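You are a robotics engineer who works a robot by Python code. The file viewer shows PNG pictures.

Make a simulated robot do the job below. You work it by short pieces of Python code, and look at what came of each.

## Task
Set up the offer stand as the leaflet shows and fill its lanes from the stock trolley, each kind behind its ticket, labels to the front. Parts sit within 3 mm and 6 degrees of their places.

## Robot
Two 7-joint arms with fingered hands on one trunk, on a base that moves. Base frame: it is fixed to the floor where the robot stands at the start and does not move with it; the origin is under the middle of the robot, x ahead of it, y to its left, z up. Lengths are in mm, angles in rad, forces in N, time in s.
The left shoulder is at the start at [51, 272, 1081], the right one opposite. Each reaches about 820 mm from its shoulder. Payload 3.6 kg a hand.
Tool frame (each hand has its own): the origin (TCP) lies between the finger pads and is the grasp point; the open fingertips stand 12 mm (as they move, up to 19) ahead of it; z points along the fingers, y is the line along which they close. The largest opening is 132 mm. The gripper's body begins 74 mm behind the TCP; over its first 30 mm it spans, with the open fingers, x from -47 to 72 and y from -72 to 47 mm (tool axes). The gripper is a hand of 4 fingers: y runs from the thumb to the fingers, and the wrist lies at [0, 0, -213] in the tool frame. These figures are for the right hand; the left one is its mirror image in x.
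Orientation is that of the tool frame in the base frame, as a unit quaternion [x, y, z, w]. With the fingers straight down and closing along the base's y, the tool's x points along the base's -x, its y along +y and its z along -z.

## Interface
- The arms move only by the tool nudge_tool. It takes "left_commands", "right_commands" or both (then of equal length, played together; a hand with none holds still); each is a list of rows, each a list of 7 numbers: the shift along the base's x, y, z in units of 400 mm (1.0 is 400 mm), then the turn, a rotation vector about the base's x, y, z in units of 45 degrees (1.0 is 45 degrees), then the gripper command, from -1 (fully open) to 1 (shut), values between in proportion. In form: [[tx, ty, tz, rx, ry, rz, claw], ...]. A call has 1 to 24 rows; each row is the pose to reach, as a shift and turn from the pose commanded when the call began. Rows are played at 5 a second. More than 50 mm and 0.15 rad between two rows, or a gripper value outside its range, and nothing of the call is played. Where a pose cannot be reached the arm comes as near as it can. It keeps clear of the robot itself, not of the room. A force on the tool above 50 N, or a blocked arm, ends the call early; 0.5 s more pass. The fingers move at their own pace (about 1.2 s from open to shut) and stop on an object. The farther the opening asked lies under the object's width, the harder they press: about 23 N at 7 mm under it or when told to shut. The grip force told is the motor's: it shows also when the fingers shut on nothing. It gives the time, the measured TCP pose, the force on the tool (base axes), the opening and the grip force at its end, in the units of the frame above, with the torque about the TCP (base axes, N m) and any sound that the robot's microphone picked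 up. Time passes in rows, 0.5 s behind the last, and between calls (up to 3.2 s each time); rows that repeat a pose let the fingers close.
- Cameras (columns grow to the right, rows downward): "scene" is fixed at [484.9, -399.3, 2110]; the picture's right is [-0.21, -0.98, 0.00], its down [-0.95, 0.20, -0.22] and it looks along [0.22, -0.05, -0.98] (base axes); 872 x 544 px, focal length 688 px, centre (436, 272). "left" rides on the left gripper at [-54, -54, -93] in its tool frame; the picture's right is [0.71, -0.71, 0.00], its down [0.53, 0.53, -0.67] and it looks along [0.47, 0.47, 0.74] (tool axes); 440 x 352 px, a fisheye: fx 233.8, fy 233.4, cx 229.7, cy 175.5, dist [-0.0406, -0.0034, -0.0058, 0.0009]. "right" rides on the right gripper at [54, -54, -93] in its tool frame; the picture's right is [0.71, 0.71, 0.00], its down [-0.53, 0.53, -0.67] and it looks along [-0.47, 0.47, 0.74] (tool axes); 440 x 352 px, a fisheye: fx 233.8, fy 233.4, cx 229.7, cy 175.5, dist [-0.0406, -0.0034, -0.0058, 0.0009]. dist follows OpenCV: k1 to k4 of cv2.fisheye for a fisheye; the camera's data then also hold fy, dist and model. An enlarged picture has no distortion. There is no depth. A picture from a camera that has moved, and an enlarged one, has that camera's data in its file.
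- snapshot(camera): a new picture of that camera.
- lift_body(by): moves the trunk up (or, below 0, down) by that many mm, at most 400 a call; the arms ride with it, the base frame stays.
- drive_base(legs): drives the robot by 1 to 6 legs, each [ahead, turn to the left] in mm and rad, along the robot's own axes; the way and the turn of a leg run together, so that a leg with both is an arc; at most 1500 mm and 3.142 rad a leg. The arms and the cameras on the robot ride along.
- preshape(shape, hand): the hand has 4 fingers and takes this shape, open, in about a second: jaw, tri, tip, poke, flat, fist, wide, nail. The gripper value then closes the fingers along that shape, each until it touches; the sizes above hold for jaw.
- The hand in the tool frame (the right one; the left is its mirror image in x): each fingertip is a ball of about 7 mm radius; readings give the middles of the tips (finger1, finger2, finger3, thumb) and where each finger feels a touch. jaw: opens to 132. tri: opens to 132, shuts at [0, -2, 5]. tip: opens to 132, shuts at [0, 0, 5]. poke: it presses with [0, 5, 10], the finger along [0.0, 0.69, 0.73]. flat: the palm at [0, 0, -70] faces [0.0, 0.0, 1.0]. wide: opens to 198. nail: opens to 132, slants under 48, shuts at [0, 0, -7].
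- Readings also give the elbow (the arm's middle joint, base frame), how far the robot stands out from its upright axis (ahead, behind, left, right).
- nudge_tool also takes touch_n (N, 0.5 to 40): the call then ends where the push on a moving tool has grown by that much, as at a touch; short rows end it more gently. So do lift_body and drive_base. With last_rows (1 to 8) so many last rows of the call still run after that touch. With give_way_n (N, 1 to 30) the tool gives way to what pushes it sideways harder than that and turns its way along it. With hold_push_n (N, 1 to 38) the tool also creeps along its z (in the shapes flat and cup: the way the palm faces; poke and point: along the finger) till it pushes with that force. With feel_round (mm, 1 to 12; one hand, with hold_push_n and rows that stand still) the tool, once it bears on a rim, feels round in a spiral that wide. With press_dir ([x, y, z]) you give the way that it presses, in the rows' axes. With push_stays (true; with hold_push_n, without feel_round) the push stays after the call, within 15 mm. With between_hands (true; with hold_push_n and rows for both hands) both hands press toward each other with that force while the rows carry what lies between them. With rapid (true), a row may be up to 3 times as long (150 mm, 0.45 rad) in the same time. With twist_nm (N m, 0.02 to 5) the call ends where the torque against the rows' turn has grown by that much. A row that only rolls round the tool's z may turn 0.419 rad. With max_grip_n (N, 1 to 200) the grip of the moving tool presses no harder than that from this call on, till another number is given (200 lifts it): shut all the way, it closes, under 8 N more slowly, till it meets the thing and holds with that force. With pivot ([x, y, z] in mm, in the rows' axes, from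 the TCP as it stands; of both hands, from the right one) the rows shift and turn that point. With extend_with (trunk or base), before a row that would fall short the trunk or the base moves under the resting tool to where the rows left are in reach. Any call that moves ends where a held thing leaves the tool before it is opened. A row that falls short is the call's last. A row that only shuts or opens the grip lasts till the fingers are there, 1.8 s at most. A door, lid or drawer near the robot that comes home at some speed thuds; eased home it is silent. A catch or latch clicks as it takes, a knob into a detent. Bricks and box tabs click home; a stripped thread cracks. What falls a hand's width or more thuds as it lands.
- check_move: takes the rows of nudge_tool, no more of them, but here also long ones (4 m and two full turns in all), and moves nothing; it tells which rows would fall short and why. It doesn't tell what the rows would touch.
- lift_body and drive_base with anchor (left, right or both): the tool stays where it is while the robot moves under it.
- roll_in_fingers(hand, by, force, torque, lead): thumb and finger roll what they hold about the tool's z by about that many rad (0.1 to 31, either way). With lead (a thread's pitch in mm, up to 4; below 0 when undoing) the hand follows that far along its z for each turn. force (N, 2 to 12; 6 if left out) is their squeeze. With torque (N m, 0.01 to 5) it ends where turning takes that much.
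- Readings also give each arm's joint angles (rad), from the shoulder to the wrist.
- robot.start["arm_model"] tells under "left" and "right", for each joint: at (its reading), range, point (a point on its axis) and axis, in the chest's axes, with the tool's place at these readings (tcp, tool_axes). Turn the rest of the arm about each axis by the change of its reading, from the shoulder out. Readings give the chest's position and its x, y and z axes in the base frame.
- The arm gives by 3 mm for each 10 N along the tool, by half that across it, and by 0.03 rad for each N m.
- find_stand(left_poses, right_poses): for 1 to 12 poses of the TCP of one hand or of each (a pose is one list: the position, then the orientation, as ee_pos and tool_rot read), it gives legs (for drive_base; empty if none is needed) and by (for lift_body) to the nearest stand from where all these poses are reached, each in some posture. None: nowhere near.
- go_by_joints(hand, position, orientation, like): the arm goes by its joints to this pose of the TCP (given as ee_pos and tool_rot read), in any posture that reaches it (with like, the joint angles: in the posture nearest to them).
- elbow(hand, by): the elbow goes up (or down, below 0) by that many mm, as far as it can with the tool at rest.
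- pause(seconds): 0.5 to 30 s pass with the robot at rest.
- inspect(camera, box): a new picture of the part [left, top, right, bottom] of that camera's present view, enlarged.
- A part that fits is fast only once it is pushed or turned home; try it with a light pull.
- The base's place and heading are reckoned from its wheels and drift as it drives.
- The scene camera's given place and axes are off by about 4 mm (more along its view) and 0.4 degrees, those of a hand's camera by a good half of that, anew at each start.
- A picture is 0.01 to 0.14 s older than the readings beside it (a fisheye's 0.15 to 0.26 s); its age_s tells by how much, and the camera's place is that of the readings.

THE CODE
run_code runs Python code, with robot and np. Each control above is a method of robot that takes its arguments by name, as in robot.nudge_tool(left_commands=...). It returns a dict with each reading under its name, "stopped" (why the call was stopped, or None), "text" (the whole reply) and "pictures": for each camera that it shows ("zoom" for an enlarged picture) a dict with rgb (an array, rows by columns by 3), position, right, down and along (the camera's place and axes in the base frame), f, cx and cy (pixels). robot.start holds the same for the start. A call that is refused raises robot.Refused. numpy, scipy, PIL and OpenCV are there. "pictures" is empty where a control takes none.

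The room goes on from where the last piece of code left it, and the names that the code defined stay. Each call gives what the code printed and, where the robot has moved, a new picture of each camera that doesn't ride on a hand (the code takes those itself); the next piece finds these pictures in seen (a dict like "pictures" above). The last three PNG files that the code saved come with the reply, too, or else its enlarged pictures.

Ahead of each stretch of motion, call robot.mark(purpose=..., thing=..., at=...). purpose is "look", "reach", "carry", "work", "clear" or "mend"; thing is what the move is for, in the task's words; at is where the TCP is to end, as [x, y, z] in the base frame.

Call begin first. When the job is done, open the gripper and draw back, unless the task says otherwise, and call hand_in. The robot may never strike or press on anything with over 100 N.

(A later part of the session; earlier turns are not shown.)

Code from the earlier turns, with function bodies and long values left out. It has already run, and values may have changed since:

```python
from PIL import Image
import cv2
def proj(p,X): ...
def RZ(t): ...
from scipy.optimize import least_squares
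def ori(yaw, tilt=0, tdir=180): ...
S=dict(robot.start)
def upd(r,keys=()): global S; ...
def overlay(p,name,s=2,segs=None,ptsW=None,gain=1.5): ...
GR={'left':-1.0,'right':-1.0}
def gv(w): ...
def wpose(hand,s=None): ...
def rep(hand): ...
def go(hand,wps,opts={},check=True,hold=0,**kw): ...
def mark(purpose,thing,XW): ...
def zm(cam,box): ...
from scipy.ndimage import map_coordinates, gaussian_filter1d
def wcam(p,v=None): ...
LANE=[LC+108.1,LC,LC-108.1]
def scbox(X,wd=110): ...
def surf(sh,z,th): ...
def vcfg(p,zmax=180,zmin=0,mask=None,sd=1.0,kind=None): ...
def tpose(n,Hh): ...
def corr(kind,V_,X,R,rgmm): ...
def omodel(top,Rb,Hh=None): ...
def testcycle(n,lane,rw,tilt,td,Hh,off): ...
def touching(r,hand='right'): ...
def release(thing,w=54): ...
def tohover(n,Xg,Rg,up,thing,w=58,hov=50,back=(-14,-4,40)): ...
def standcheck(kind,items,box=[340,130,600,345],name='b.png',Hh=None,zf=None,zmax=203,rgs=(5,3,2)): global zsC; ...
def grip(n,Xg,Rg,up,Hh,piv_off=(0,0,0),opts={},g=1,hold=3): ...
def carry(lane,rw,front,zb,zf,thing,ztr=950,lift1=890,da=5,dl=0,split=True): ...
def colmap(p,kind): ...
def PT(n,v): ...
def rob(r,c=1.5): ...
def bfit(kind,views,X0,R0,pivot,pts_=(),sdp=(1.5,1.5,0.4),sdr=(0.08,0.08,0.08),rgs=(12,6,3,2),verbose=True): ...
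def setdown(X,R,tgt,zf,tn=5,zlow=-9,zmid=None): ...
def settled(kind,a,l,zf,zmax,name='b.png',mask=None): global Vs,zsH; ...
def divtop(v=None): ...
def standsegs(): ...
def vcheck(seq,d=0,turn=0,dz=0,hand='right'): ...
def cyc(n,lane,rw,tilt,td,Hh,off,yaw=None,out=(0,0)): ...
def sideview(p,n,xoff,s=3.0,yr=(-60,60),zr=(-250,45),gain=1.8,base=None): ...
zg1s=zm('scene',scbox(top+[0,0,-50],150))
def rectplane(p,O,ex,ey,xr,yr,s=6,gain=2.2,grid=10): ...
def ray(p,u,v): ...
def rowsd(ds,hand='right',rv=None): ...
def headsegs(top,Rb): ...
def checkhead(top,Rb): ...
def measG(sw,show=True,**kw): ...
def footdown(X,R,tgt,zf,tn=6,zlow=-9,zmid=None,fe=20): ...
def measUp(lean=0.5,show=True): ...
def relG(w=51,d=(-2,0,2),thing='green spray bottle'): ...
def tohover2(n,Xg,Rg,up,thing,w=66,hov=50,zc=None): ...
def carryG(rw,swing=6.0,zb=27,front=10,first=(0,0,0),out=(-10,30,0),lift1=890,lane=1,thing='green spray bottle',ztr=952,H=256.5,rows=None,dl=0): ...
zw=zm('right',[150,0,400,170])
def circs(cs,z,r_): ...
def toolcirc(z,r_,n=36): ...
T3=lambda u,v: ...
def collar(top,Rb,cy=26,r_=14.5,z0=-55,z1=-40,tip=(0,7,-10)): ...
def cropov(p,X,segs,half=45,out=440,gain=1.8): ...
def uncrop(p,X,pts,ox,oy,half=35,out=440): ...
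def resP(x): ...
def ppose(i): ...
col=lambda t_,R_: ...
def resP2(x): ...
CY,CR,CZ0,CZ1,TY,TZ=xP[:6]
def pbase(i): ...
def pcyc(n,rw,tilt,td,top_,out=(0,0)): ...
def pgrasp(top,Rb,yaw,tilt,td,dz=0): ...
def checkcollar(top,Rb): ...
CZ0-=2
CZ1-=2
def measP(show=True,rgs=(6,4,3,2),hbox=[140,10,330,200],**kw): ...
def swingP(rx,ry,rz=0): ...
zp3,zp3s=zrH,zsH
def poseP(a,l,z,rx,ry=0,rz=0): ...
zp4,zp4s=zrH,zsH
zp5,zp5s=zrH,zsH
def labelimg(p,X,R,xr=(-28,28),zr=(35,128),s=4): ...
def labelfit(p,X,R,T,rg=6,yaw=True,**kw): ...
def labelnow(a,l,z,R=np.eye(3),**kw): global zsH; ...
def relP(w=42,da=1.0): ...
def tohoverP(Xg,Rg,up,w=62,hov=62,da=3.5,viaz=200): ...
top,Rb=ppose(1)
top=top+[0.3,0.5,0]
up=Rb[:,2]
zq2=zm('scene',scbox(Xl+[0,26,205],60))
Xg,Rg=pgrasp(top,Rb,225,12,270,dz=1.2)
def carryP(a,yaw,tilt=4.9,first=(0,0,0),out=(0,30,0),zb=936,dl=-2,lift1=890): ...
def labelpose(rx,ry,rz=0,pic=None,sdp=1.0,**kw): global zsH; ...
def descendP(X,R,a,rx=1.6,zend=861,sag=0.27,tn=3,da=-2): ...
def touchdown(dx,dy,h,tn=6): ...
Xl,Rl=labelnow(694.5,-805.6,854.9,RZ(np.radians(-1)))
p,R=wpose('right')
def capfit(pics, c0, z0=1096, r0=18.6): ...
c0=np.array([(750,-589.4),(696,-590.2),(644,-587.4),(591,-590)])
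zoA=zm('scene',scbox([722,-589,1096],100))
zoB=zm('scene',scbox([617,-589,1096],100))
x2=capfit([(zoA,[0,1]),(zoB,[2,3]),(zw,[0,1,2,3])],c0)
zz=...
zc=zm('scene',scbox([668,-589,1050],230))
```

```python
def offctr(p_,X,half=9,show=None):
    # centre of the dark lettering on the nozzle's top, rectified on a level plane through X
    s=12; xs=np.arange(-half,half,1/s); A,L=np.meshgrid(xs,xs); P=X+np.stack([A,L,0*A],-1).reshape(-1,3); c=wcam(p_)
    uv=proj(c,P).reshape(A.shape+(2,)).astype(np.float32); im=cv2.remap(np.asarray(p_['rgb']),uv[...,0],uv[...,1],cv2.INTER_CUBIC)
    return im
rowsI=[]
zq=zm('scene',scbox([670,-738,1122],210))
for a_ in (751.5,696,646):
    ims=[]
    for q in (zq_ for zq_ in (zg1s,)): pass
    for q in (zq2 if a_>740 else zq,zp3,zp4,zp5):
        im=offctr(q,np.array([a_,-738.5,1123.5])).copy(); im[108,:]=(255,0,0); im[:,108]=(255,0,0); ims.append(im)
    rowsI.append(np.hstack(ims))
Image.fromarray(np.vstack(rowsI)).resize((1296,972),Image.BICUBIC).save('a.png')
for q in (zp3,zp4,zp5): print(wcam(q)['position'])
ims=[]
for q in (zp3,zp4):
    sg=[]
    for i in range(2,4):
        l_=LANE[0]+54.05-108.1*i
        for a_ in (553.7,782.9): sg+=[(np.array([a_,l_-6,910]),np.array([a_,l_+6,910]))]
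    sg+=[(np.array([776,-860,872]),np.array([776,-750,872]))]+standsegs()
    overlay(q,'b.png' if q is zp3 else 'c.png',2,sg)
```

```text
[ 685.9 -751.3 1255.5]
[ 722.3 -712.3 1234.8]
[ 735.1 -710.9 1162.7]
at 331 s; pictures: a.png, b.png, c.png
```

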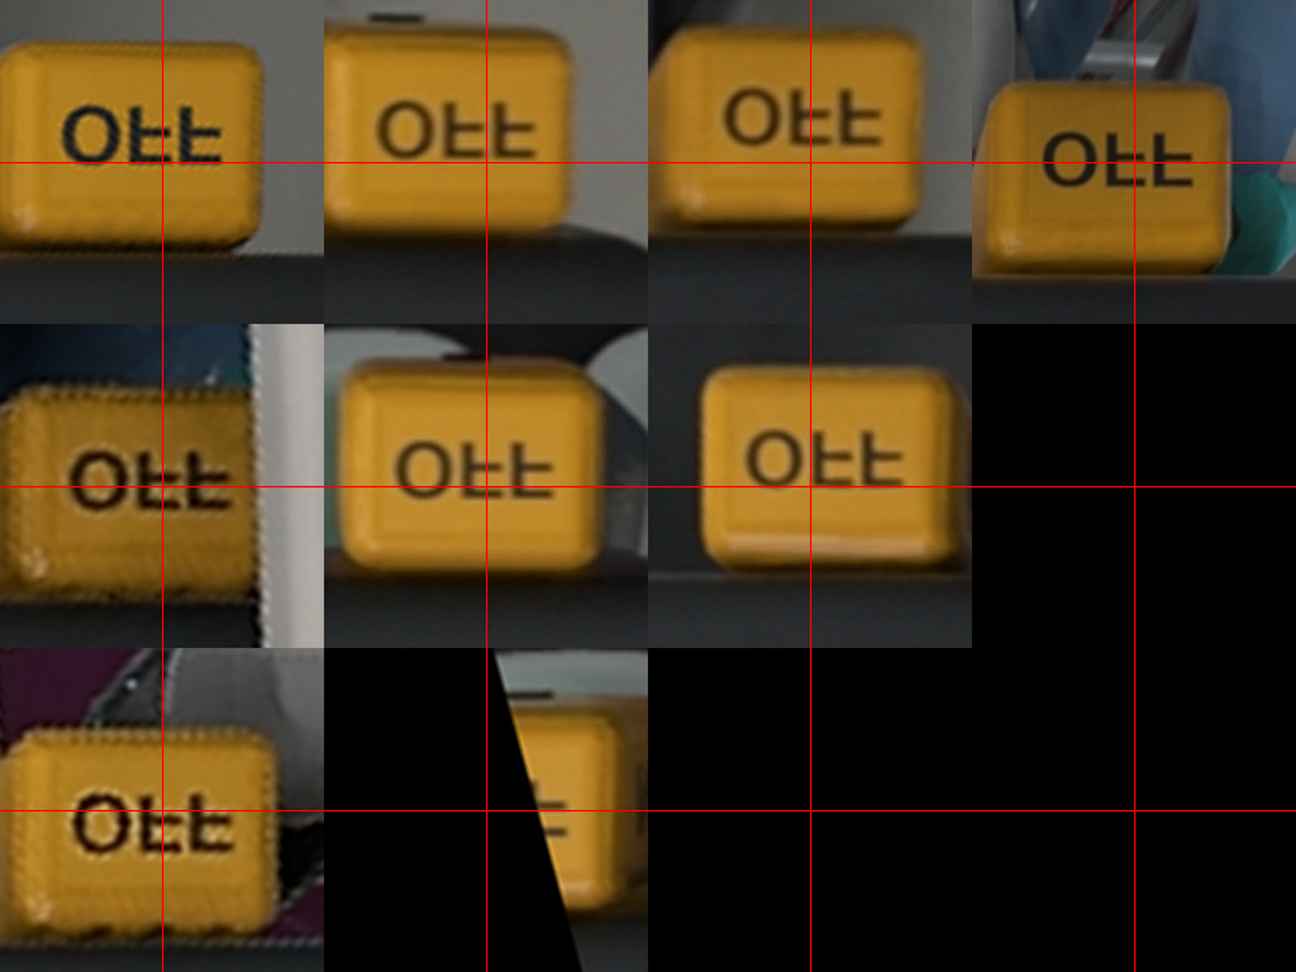

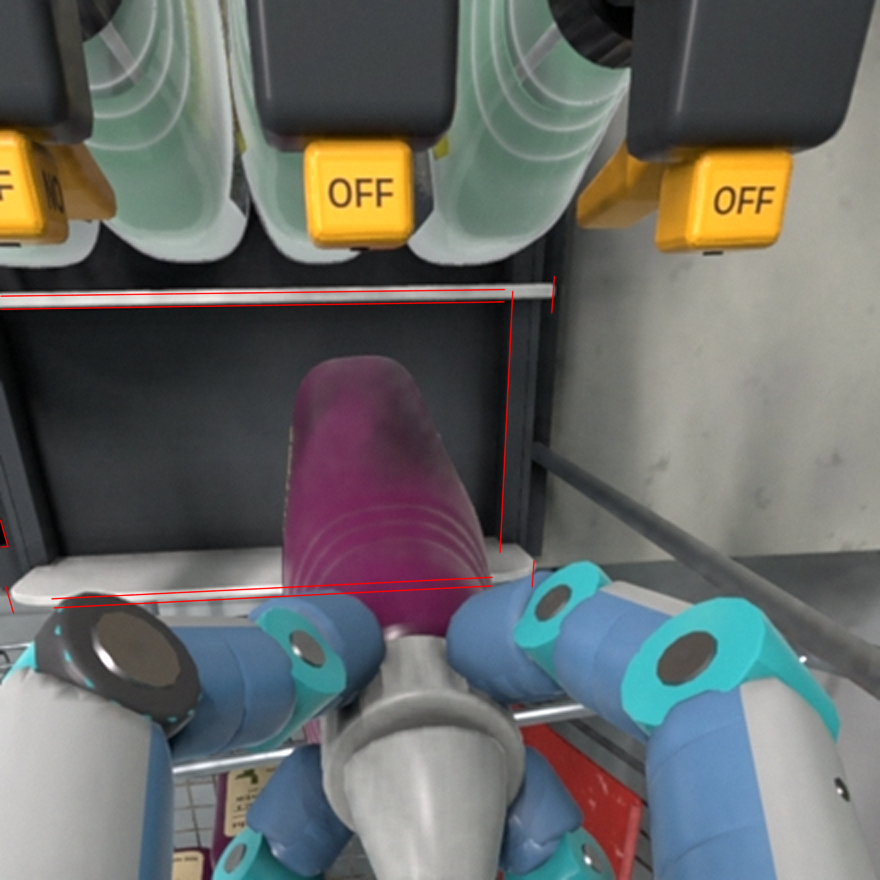

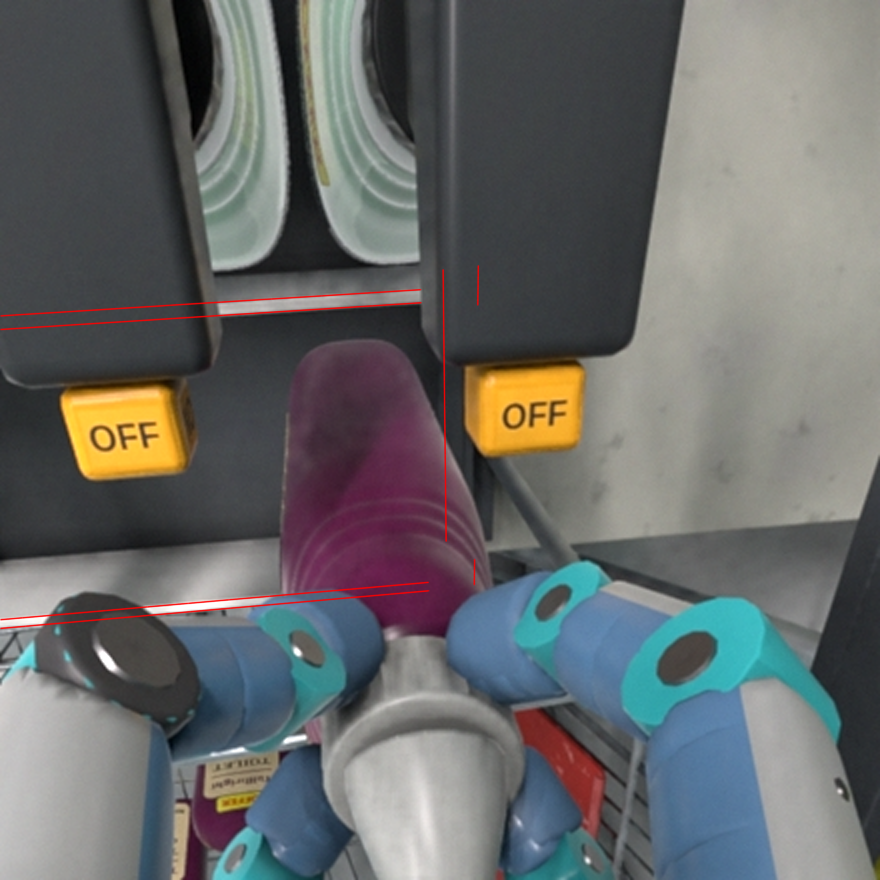

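```python
mark('mend','purple bottle',wpose('right')[0]+[-2,3,2])
rows=rowsd([[0.5,2.5,1.5],[0.8,4.5,2.3],[0.8,4.5,2.3],[0.8,4.5,2.3],[0.8,4.5,2.3]])
for rw,g in zip(rows,[gv(41),gv(34),1,1,1]): rw[6]=g
r=upd(robot.nudge_tool(right_commands=rows)); GR['right']=1; rep('right')
assert len(touching(r))==4
r=upd(robot.nudge_tool(right_commands=rowsd([[-0.5,0,2],[-2,-0.5,4],[-2,-0.5,4.5]],rv=[[-1,0,0],[-2.5,0,0],[-3,0,0]]))); rep('right')
```

```text
right W [ 694.6 -780.3 1059.8] yaw -136.15 zaxis [  10.   54. -998.] F [-0.5 -1.4  0.8] M [-29.   7. -10.] w 34.3 gf 17.9 t 332.9
   left_mean force: [0.09, 0.08, 0.18]
   right_mean force: [-0.11, -0.09, 0.12]
   right_touch: [[15.1, 0.9, 2.7], [-0.4, 14.8, 2.6], [-14.5, -0.4, 3.0], [0.2, -15.3, 3.0]]
right W [ 693.5 -780.2 1063.7] yaw -136.09 zaxis [   11.     7. -1000.] F [ 0.  -0.6 -5.9] M [124.  -0.  10.] w 34.3 gf 22.9 t 334.0
   right_touch: [[15.7, 0.5, 3.1], [0.1, 13.8, 2.9], [-14.2, 0.8, 3.2], [-0.4, -16.2, 2.7]]
at 334 s; pictures: scene
```

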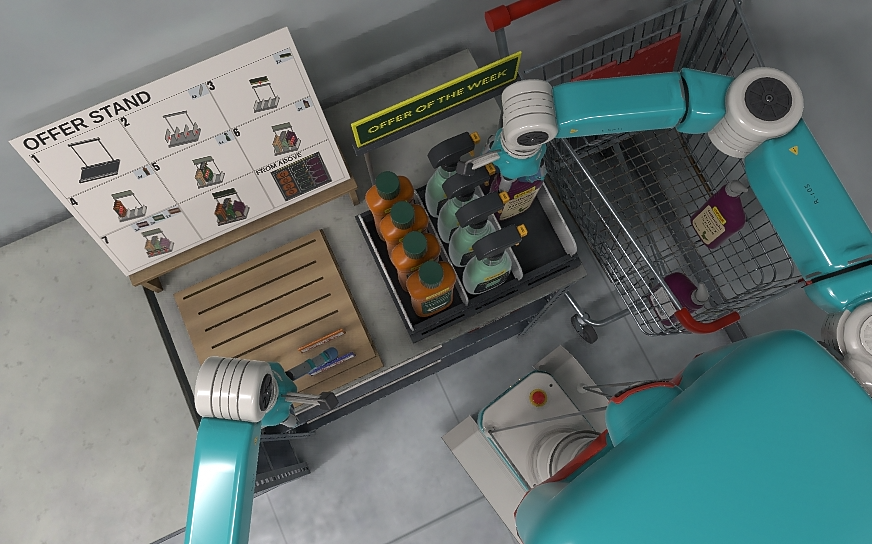

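```python
X1,R1_=labelpose(1,0,-1)
Xl,Rl=labelnow(694.5,-805.6,857.5,RZ(np.radians(-1)))
```

```text
base [ 695.1 -799.1  856.7] rpy [ 1.5 -0.2 -1.4] piv shift [1.  2.2] ncc 0.96
label fit [ 694.6 -801.4  857.5] dyaw -0.6 ncc 0.81
at 334 s; pictures: 722_zoom.png, 723_zoom.png
```

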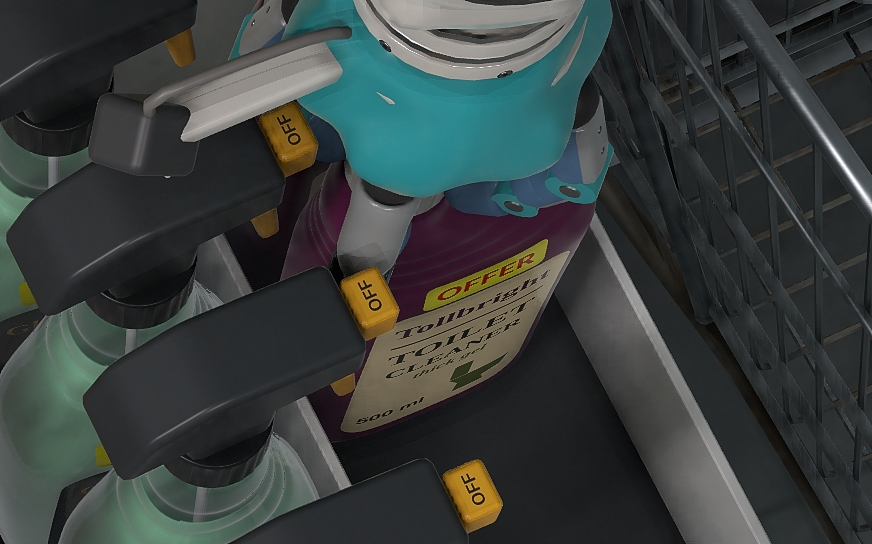

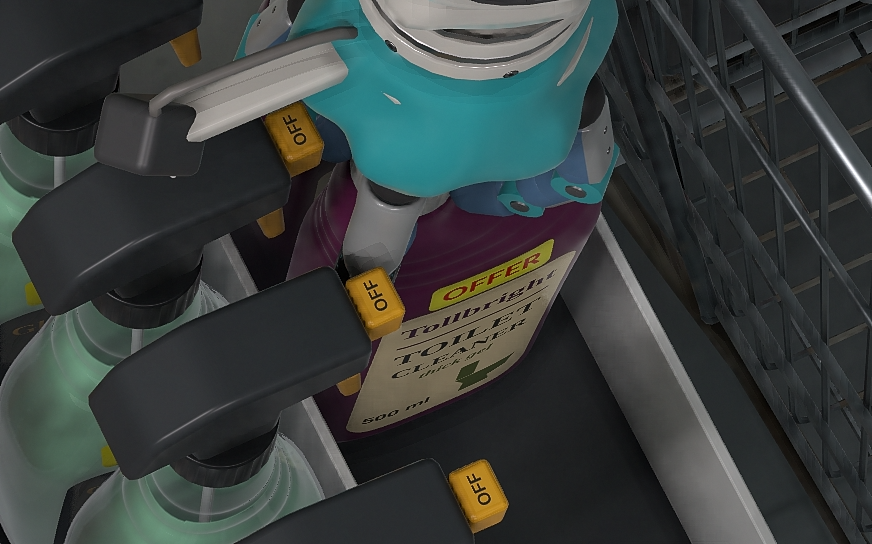

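```python
ds=[[0,-1.5,0],[-0.3,-2.3,0],[-0.3,-2.3,-2],[-0.3,-2.3,-4],[-0.3,-2.3,-5.5],[-0.3,-2.3,-5.5]]
r=upd(robot.nudge_tool(right_commands=rowsd(ds,rv=[[-0.7,0,0.5]]+[[-1.3,0,1]]*5))); rep('right')
```

```text
right W [ 693.4 -782.4 1059.1] yaw -135.26 zaxis [   11.   -18. -1000.] F [ 0.3  0.3 -2.6] M [104.   4.   0.] w 34.3 gf 22.6 t 335.4
   right_touch: [[15.6, -0.1, 3.1], [0.7, 13.5, 3.2], [-14.5, 0.0, 3.1], [0.0, -15.7, 3.5]]
at 335 s; pictures: scene
```

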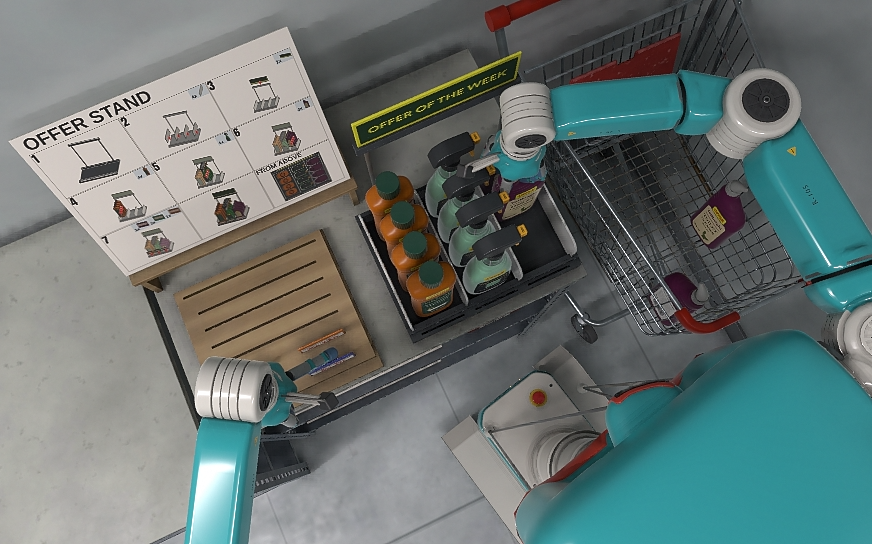

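```python
X1,R1_=labelpose(0.5,0,-1)
Xl,Rl=labelnow(694.5,-805.6,854.9,RZ(np.radians(-1)))
Image.fromarray(np.zeros((8,8,3),np.uint8)).save('a.png')
```

```text
base [ 694.8 -804.7  852.5] rpy [ 0.5 -0.1 -0.6] piv shift [0.7 2.6] ncc 0.97
label fit [ 694.  -804.9  854.9] dyaw 0.4 ncc 0.94
at 335 s; pictures: a.png
```

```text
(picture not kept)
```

```python
mark('clear','purple bottle',wpose('right')[0]+[0,-30,60])
rows=rowsd([[0,0,-0.3],[0.5,0,-0.5],[0.7,-0.5,-0.5]],rv=[[0.5,0,0],[2.5,0,0],[4,0,0]])
for rw in rows: rw[6]=gv(46)
r=upd(robot.nudge_tool(right_commands=rows)); GR['right']=gv(46); rep('right')
```

```text
right W [ 694.3 -782.8 1059. ] yaw -135.24 zaxis [  15.   45. -999.] F [ 0.2 -0.  -0.6] M [ 0.  0. 20.] w 43.0 gf 0.1 t 336.5
at 336 s; pictures: scene
```

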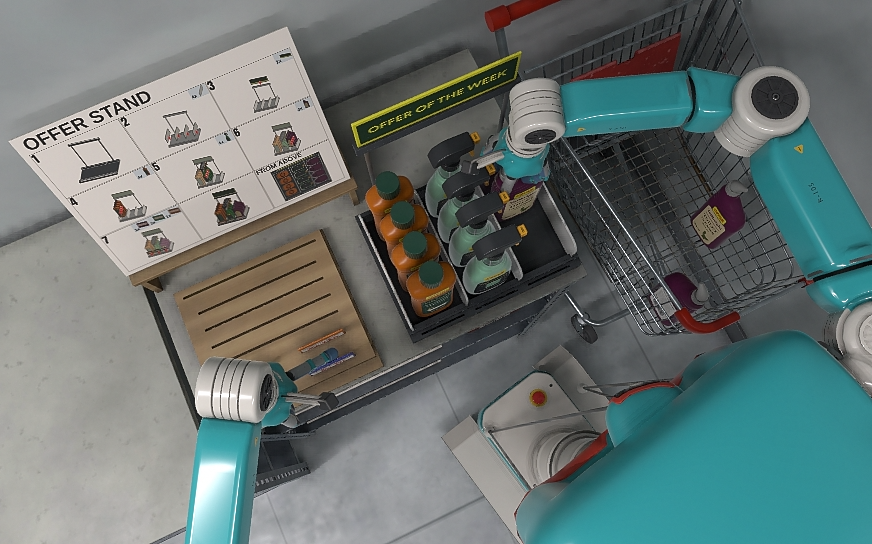

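```python
r=upd(robot.nudge_tool(right_commands=rowsd([[0,-2,5],[0,-6,10],[0,-11,15],[0,-16,25],[-3,-20,45]]))); rep('right')
topG2=np.array([645.5,-697.5,1095.]); Rg=ori(225,1.5,180); Xg=topG2+[-0.7,-2.5,16.5]-Rg[:,2]*5
p,R=wpose('right'); mark('mend','green spray bottle',Xg)
r=go('right',[(p+[-8,0,45],R),(np.array([660,-750,1162]),Rg,gv(47)),(Xg+[0,0,34],Rg,gv(47))],step=28,blend=25)
```

```text
right W [ 689.8 -803.1 1104.7] yaw -135.23 zaxis [  14.   47. -999.] F [-0.3 -0.2 -1.2] M [12.  7.  0.] w 45.8 gf 0.1 t 338.1
right W [ 646.  -700.7 1149.5] yaw -135.17 zaxis [   29.     6. -1000.] F [-0.1  0.3 -0.2] M [-19.   5. -20.] w 48.1 gf 0.0 t 340.5
at 341 s; pictures: scene
```

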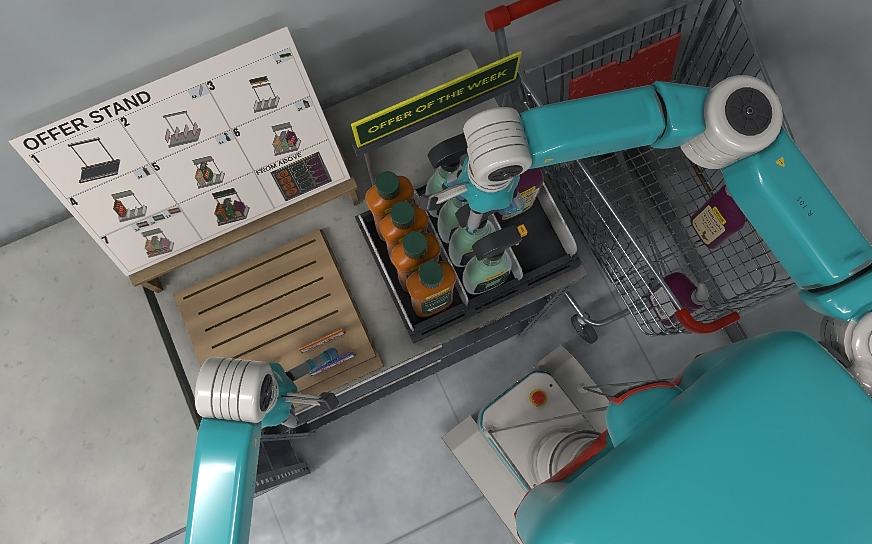

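```python
zz=zm('right',[140,40,340,230]); overlay(zz,'a.png',2,sum([headsegs(np.array([a_,-697.5,1095]),RZ(0)) for a_ in (750.5,695.6,645.5,588.7)],[]),gain=1.8)
Xl,Rl=labelnow(694.5,-805.6,854.9,RZ(np.radians(-1)))
print(Xg)
```

```text
label fit [ 694.9 -803.5  854.9] dyaw 0.7 ncc 0.36
[ 644.7 -700.  1116.5]
at 341 s; pictures: a.png
```

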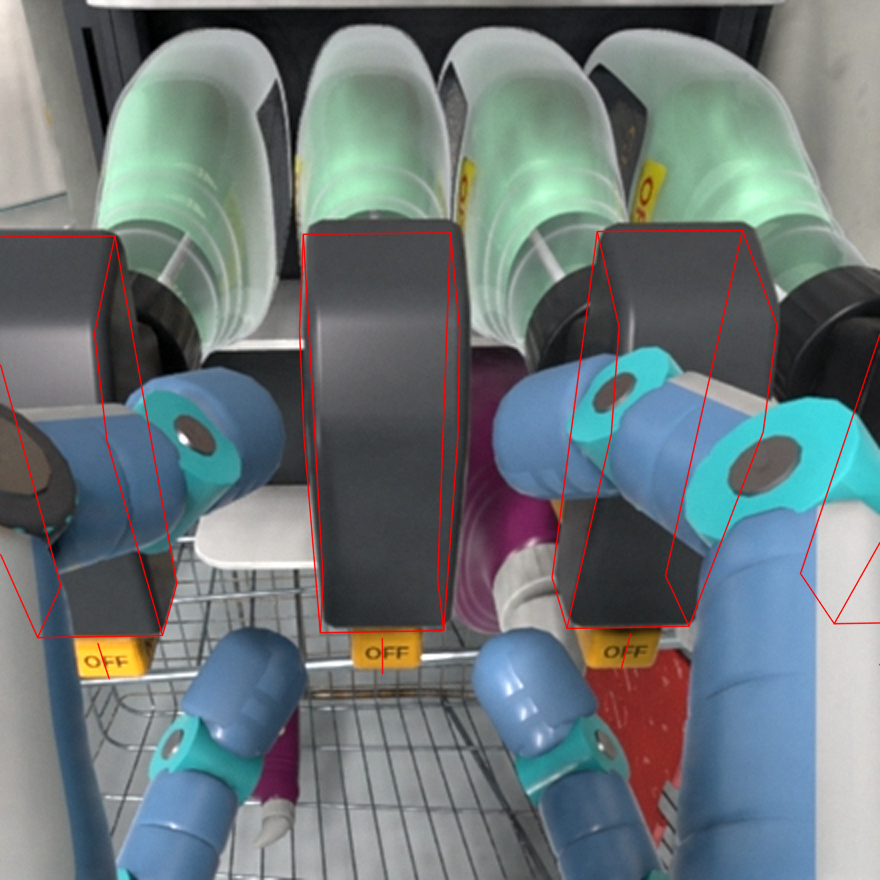

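```python
r=upd(robot.nudge_tool(right_commands=rowsd([[0,0.7,-8],[0,1.3,-16],[0,1.5,-23],[0,1.5,-29],[0,1.5,-32.5],[0,1.5,-32.5]]),touch_n=3)); rep('right')
assert r['stopped'] is None
r=upd(robot.nudge_tool(right_commands=[rw[:6]+[1] for rw in rowsd([[0,0,0]]*4)])); GR['right']=1; rep('right')
assert len(touching(r))==4
r=upd(robot.nudge_tool(right_commands=rowsd([[-0.7,0,2],[-2.5,0,3.8],[-3.6,0,4],[-3.6,0,4]],rv=[[0,0.4,0],[0,0.9,0],[0,1,0],[0,1,0]]))); rep('right')
```

```text
right W [ 645.2 -697.9 1117.1] yaw -135.17 zaxis [   29.     6. -1000.] F [ 0.4 -0.1  0.2] M [-34. -53. -30.] w 48.1 gf 0.0 t 342.2
   right_touch: [-, [4.9, 47.7, -6.2], -, -]
right W [ 646.5 -699.8 1115.8] yaw -135.17 zaxis [   28.     5. -1000.] F [ 0.5  0.3 -2.6] M [-15. -17.  10.] w 40.6 gf 23.5 t 344.0
   left_mean force: [-0.04, 0.07, 0.12]
   right_mean force: [-0.18, 0.29, -0.14]
   right_touch: [[22.0, -2.8, 5.0], [-2.7, 21.7, 4.9], [-22.5, 3.0, 6.9], [2.3, -21.6, 4.7]]
right W [ 640.5 -698.  1122. ] yaw -135.06 zaxis [    6.    -0. -1000.] F [-0.1  0.  -5.8] M [ -2. -10.   0.] w 40.6 gf 23.1 t 345.6
   right_touch: [[22.1, -3.0, 4.7], [-2.8, 22.5, 4.6], [-22.7, 2.9, 7.2], [2.0, -22.1, 3.3]]
at 346 s; pictures: scene
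```

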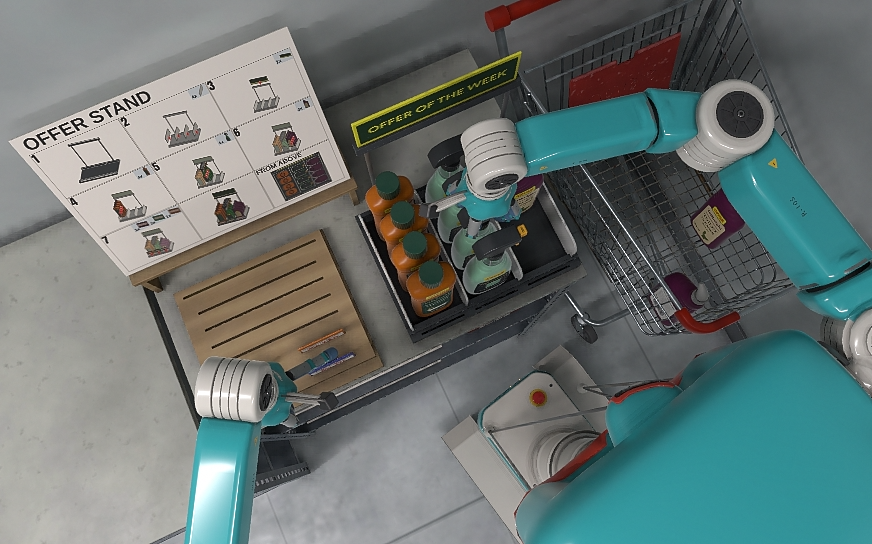

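```python
X1,R1_=measUp(0)
```

```text
pred [ 640.5 -695.5  860.5] [0. 0. 0.]
base [ 637.9 -697.6  860.7] rpy [-0.3, 0.8, 0.4] grip shift [ 0.7 -0.5  0.2] n [55, 59] med res 0.32
at 346 s; pictures: a.png, b.png
```

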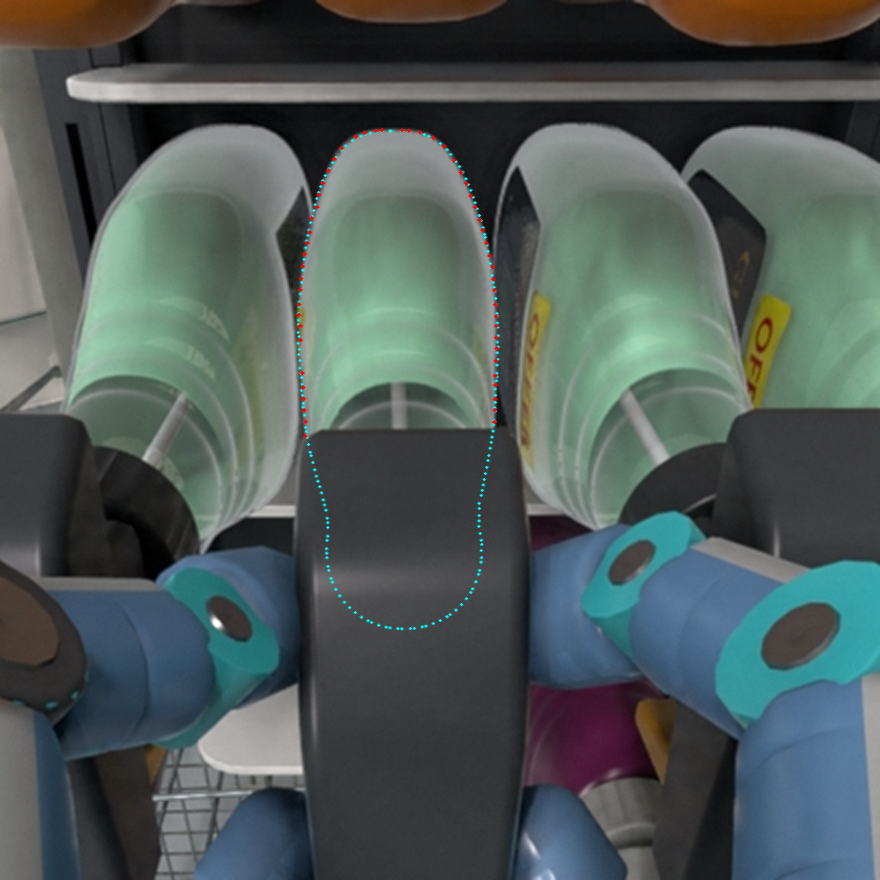

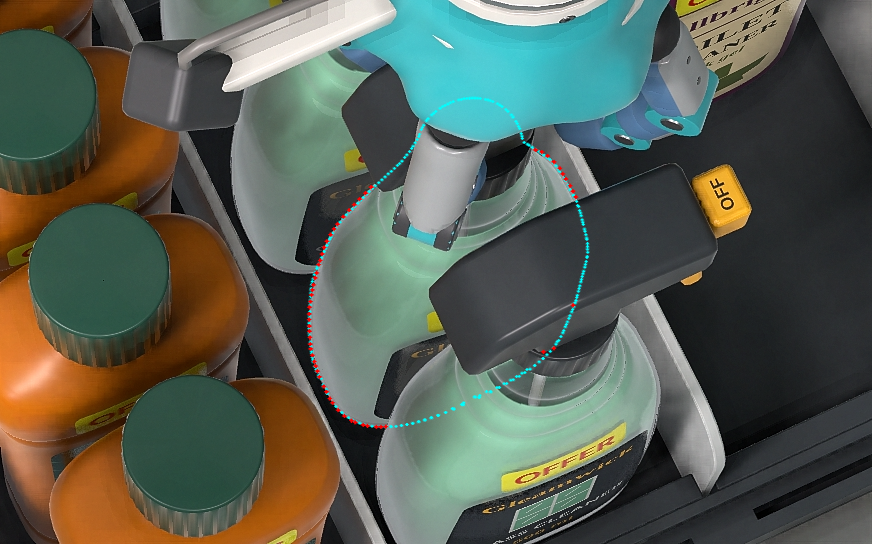

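```python
ds=[[0.4,0,-0.5],[0.8,0,-1.5],[0.8,0,-2.5],[0.8,0,-4.5],[0.8,0,-6.5],[0.8,0,-8.5]]
r=upd(robot.nudge_tool(right_commands=rowsd(ds,rv=[[0,-0.4,0]]+[[0,-0.75,0]]*5),touch_n=5)); rep('right')
```

```text
STOPPED: stopped in row 6 (right hand): the force on the tool changed by as much as was asked; the commanded pose now lies on the row's line, as far along as the tool got
right W [ 642.2 -697.7 1116. ] yaw -135.17 zaxis [   18.     3. -1000.] F [-0.4 -0.7 -3. ] M [-10. -39. -30.] w 40.4 gf 22.8 t 347.6
   right_touch: [[22.1, -2.8, 5.6], [-2.8, 21.8, 5.4], [-22.9, 2.6, 6.6], [1.9, -21.9, 3.4]]
at 348 s; pictures: scene
```

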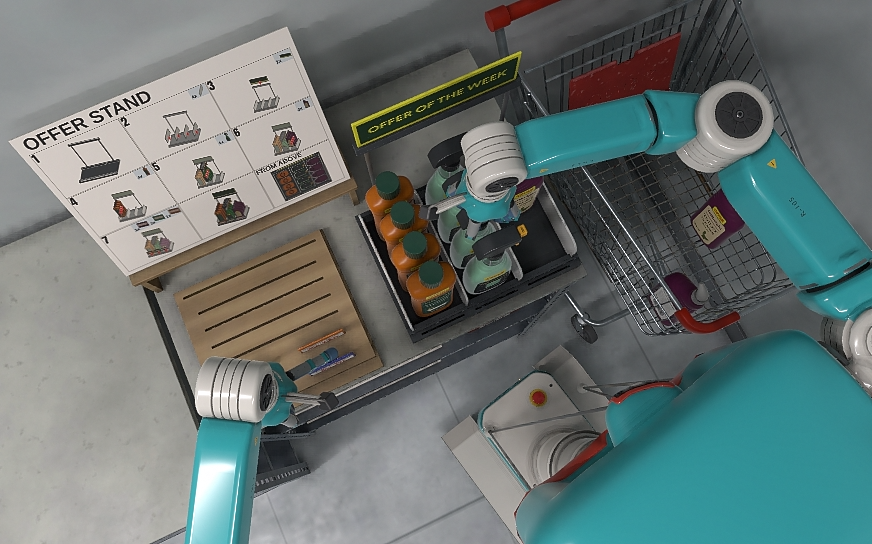

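```python
X1,R1_=measUp(0)
```

```text
pred [ 642.3 -695.1  854.5] [0. 0. 0.]
base [ 641.4 -696.8  854.8] rpy [-0.3, 0.2, -0.6] grip shift [ 0.2 -0.4  0.3] n [57, 58] med res 0.26
at 348 s; pictures: a.png, b.png
```

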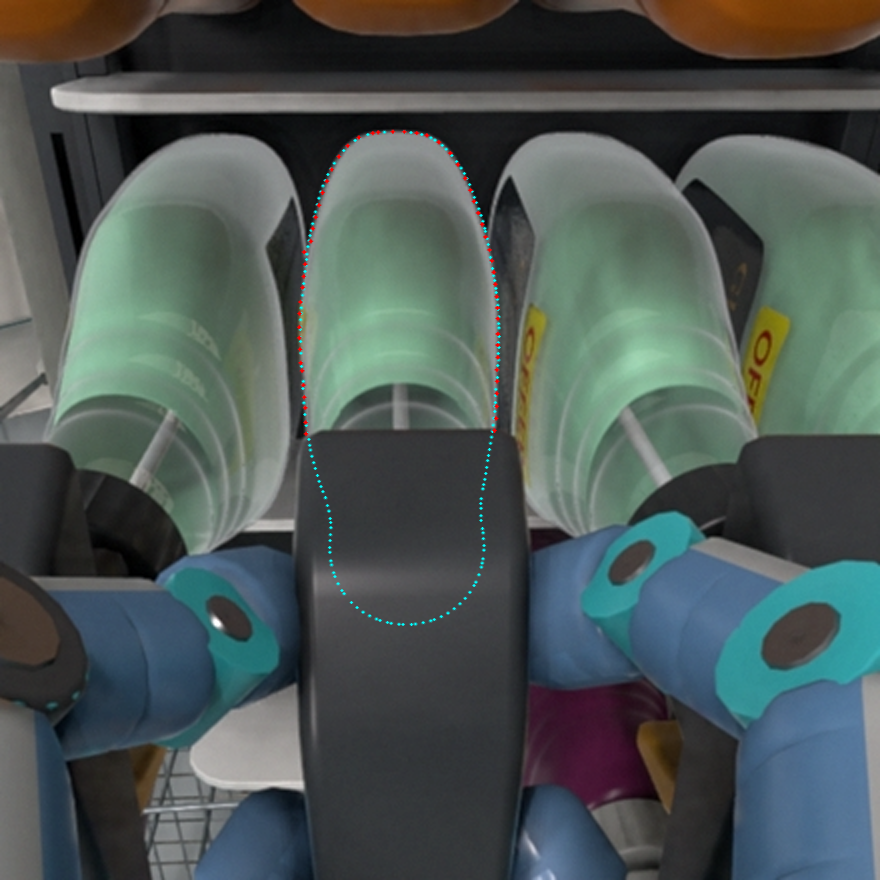

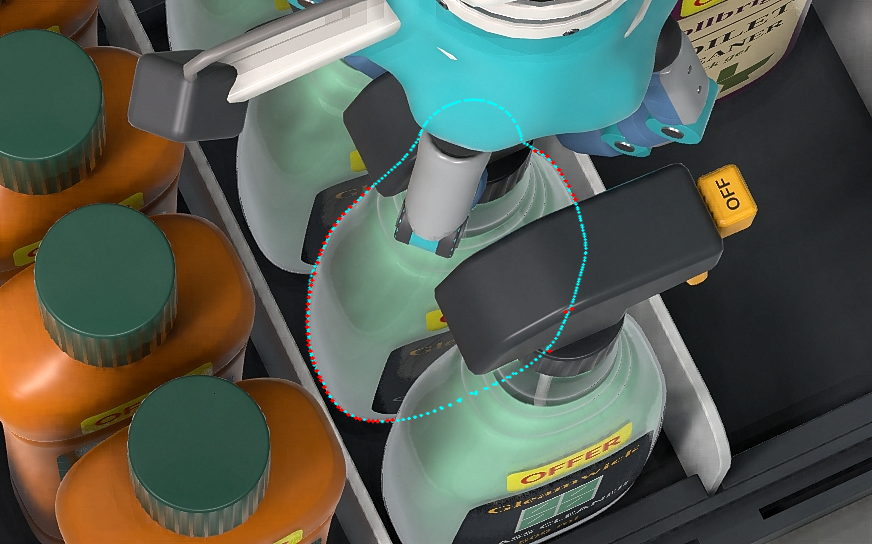

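```python
r=relG(w=47,d=(0,0,-0.5))
topG4=np.array([750.8,-697.5,1095.]); Rg=ori(225,12,180); Xg=topG4+[-0.3,-2.5,16.5]-Rg[:,2]*5
p,R=wpose('right'); mark('mend','green spray bottle',Xg)
r=go('right',[(p+[0,0,18],R),(p+[5,0,38],R),(Xg+[-35,0,42],Rg),(Xg+[-1,0,33],Rg)],step=24,blend=12)
```

```text
right W [ 642.3 -698.4 1114.9] yaw -135.17 zaxis [   15.     4. -1000.] F [-0.5 -0.6  0.5] M [ -2. -10. -10.] w 47.3 gf 0.0 t 349.0
   right_touch: [[23.6, -3.7, 3.6], -, [-24.2, 4.1, 4.0], [3.9, -24.2, 4.4]]
Traceback (most recent call last):
  File "code223", line 1, in <module>
    r=relG(w=47,d=(0,0,-0.5))
  File "code148", line 4, in relG
    assert not touching(r),r['right_touch']
           ^^^^^^^^^^^^^^^
AssertionError: [[23.6, -3.7, 3.6], None, [-24.2, 4.1, 4.0], [3.9, -24.2, 4.4]]
at 349 s; pictures: scene
```

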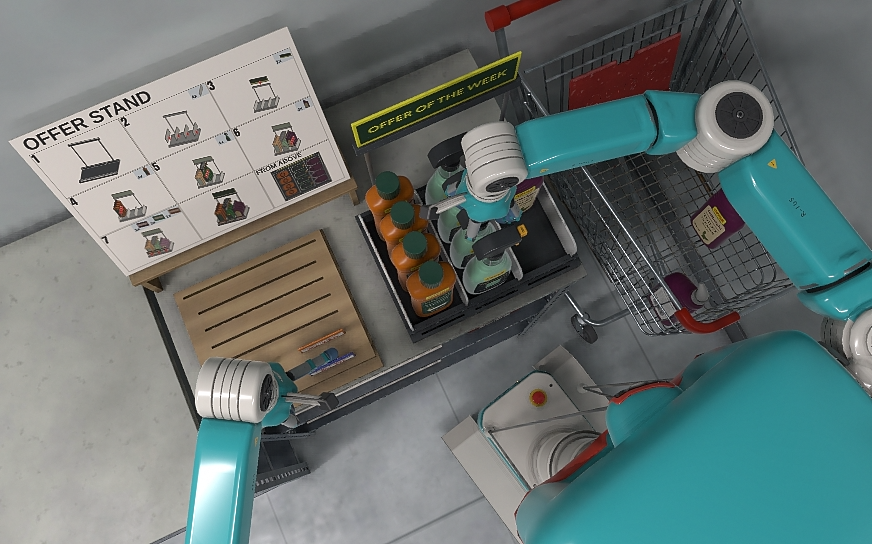

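```python
r=upd(robot.nudge_tool(right_commands=[rw[:6]+[gv(51)] for rw in rowsd([[0,0,0],[0,0,0]])])); GR['right']=gv(51); rep('right')
topG4=np.array([750.8,-697.5,1095.]); Rg=ori(225,13,180); Xg=topG4+[-0.3,-2.5,16.5]-Rg[:,2]*5
p,R=wpose('right'); mark('mend','green spray bottle',Xg)
r=go('right',[(p+[0,0,18],R),(p+[5,0,38],R),(Xg+[-35,0,42],Rg),(Xg+[-1,0,33],Rg)],step=24,blend=12)
```

```text
right W [ 642.  -698.  1114.6] yaw -135.17 zaxis [   15.     4. -1000.] F [ 0.2  0.  -0.7] M [ -5. -19. -30.] w 50.2 gf 0.1 t 349.9
   left_mean force: [0.18, -0.03, -0.12]
   right_mean force: [-0.11, -0.32, 0.62]
right W [ 749.  -701.5 1148.9] yaw -135.62 zaxis [ 227.   -1. -974.] F [0.2 0.3 0.6] M [-10.   2.   0.] w 50.1 gf 0.1 t 351.8
at 352 s; pictures: scene
```

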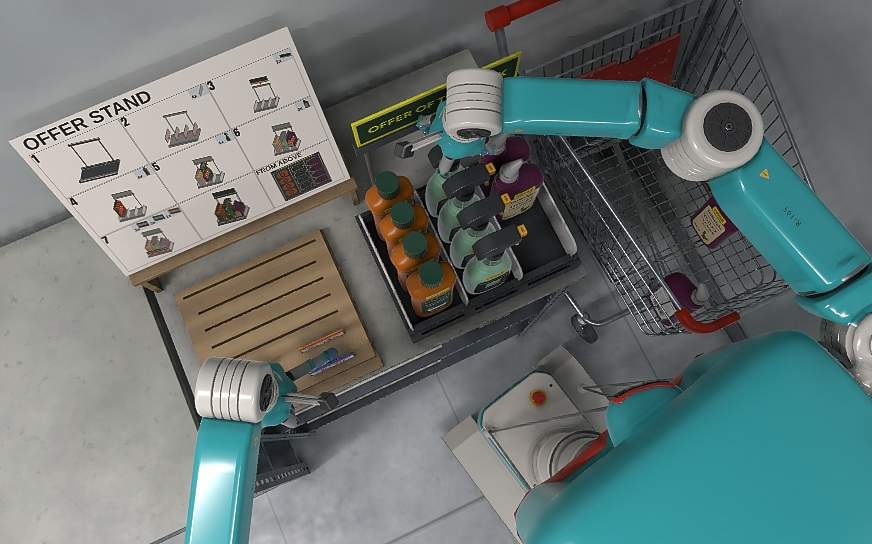

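```python
sg=sum([headsegs(np.array([a_,-697.5,1095]),RZ(0)) for a_ in (750.8,695.6,641.8)],[])
sg+=[(np.array([789,-600,z]),np.array([789,-800,z])) for z in (1145,1162)]
zz=zm('right',[130,30,400,250]); overlay(zz,'a.png',3,sg,gain=1.8)
zq=zm('scene',scbox([670,-740,1040],220)); Xl,Rl=labelnow(694.5,-805.6,854.9)
overlay(zq,'c.png',1,sum([headsegs(np.array([a_,-697.3,1095]),RZ(0)) for a_ in (695.6,641.8,588.7)],[])+col(Xl+[0,0,242],Rl),gain=1.7)
```

```text
label fit [ 694.8 -803.4  854.9] dyaw -0.2 ncc 0.89
at 352 s; pictures: a.png, c.png
```

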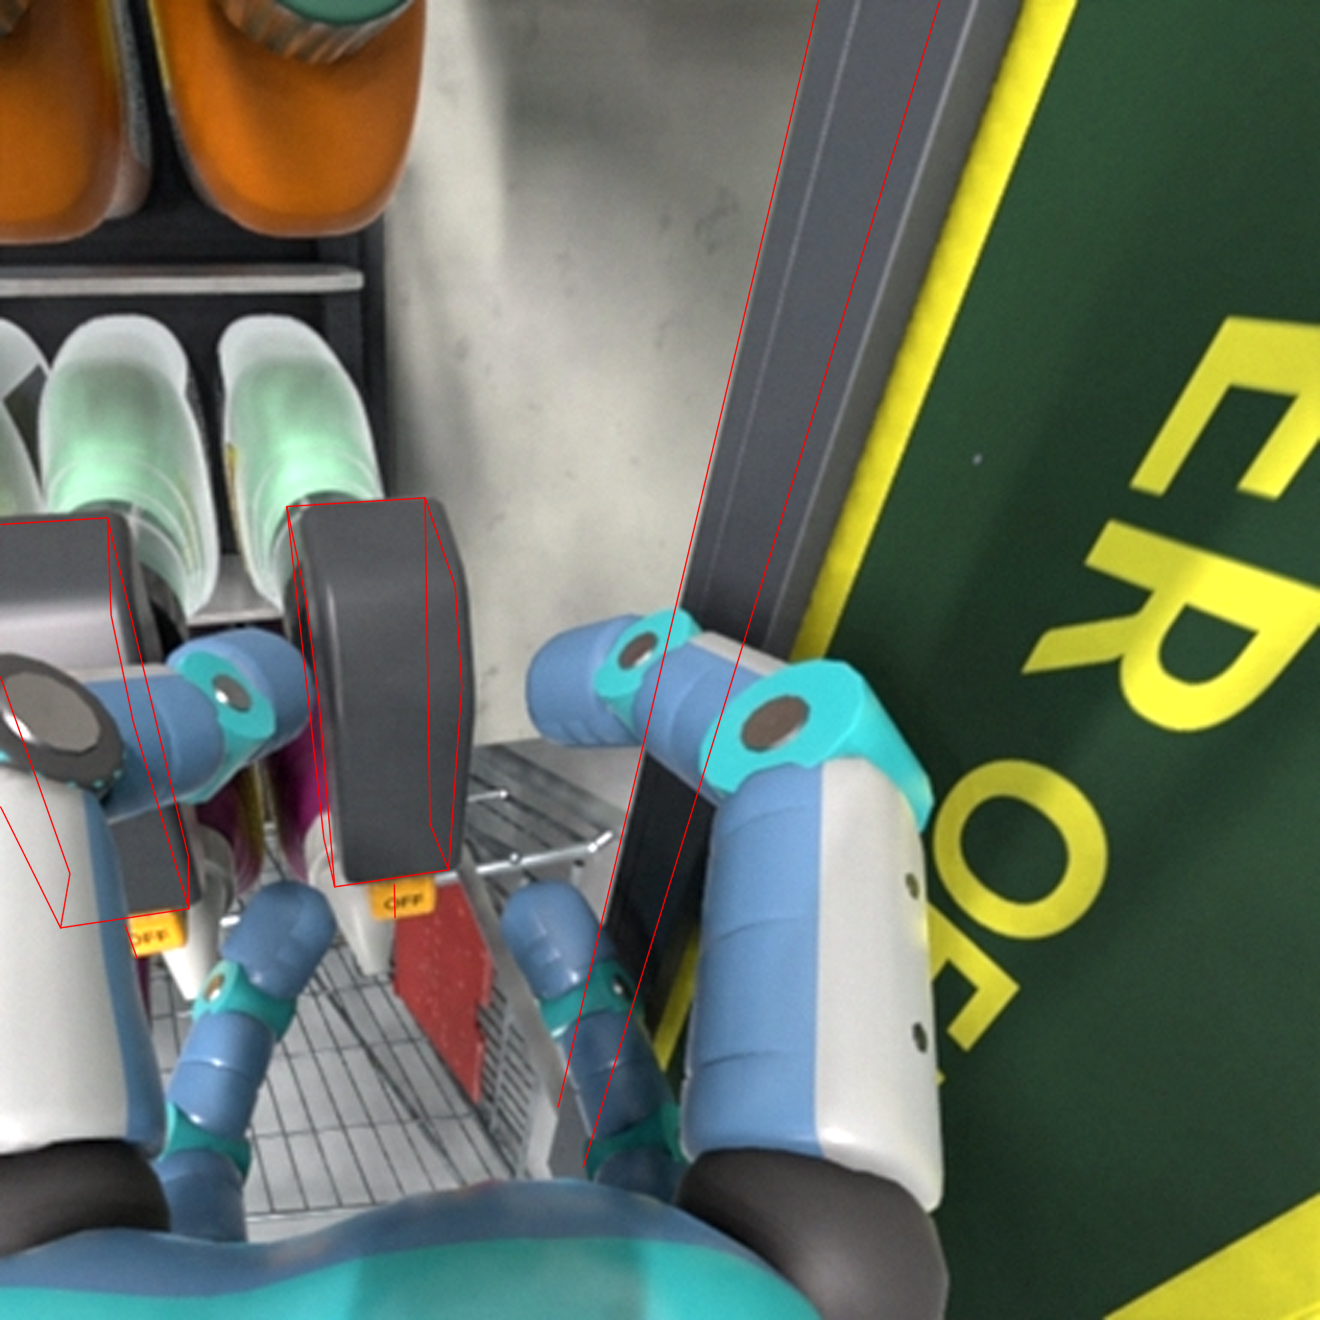

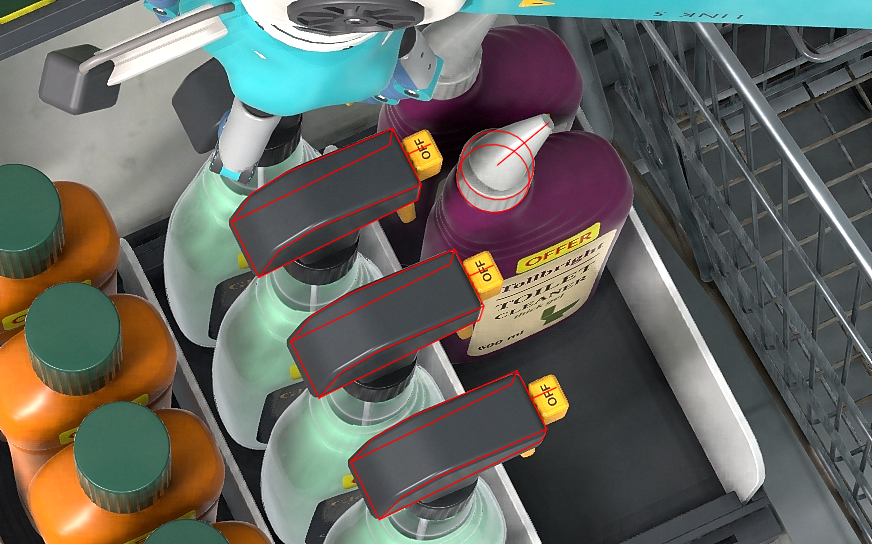

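```python
r=upd(robot.nudge_tool(right_commands=rowsd([[1,0.6,-6],[1.5,1.2,-13],[1.5,1.5,-20],[1.5,1.5,-26],[1.5,1.5,-31.5],[1.5,1.5,-31.5]]),touch_n=4)); rep('right')
```

```text
right W [ 750.4 -698.6 1117.2] yaw -135.63 zaxis [ 228.    3. -974.] F [-0.3 -1.2 -0.4] M [-15. -17.  20.] w 50.1 gf 0.1 t 353.7
   right_touch: [-, -, [-50.8, -5.8, -15.2], -]
at 354 s; pictures: scene
```

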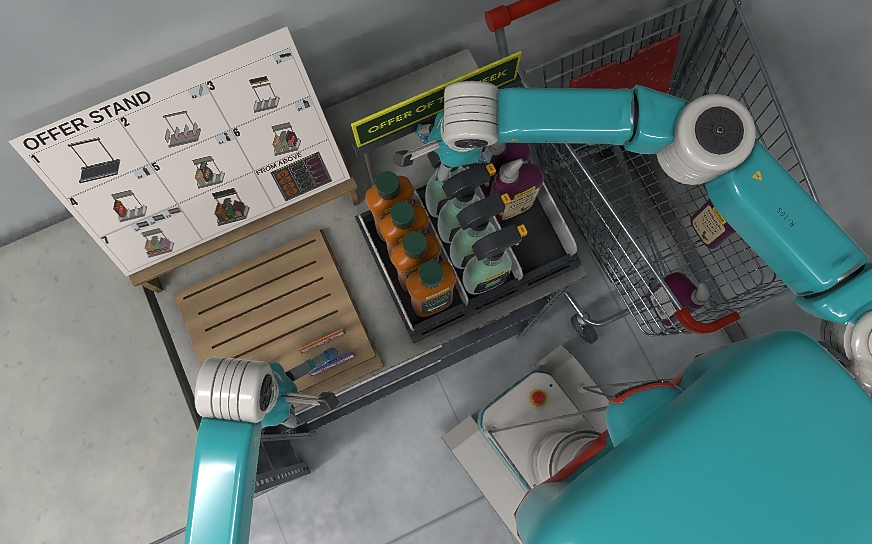

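```python
r=upd(robot.nudge_tool(right_commands=[rw[:6]+[1] for rw in rowsd([[0,0,0]]*4)])); GR['right']=1; rep('right')
assert len(touching(r))==4
r=upd(robot.nudge_tool(right_commands=rowsd([[-1,0,0],[-2,0,0.5],[-3,0,1.5],[-3.2,0,3.5],[-3.2,0,4],[-3.2,0,4]],rv=[[0,1.5,0],[0,3.3,0],[0,5,0],[0,5.5,0],[0,5.5,0],[0,5.5,0]]),touch_n=12)); rep('right')
```

```text
right W [ 749.5 -699.2 1118. ] yaw -135.63 zaxis [ 220.    3. -976.] F [ 0.   0.4 -0.4] M [ 49. 153.  30.] w 40.0 gf 23.1 t 355.7
   left_mean force: [-0.1, 0.14, 0.0]
   right_mean force: [-0.45, -0.06, 0.0]
   right_touch: [[21.4, -2.0, 3.5], [-1.6, 22.1, 3.6], [-23.2, 3.3, 7.0], [1.8, -23.2, 4.2]]
right W [ 748.5 -698.3 1120.7] yaw -135.29 zaxis [ 142.    2. -990.] F [ 0.2  0.4 -5.2] M [  -5. -102.   20.] w 40.1 gf 22.7 t 357.0
   right_touch: [[21.6, -1.9, 2.8], [-2.1, 21.4, 2.9], [-24.3, 2.3, 6.9], [1.2, -21.2, 4.9]]
at 357 s; pictures: scene
```

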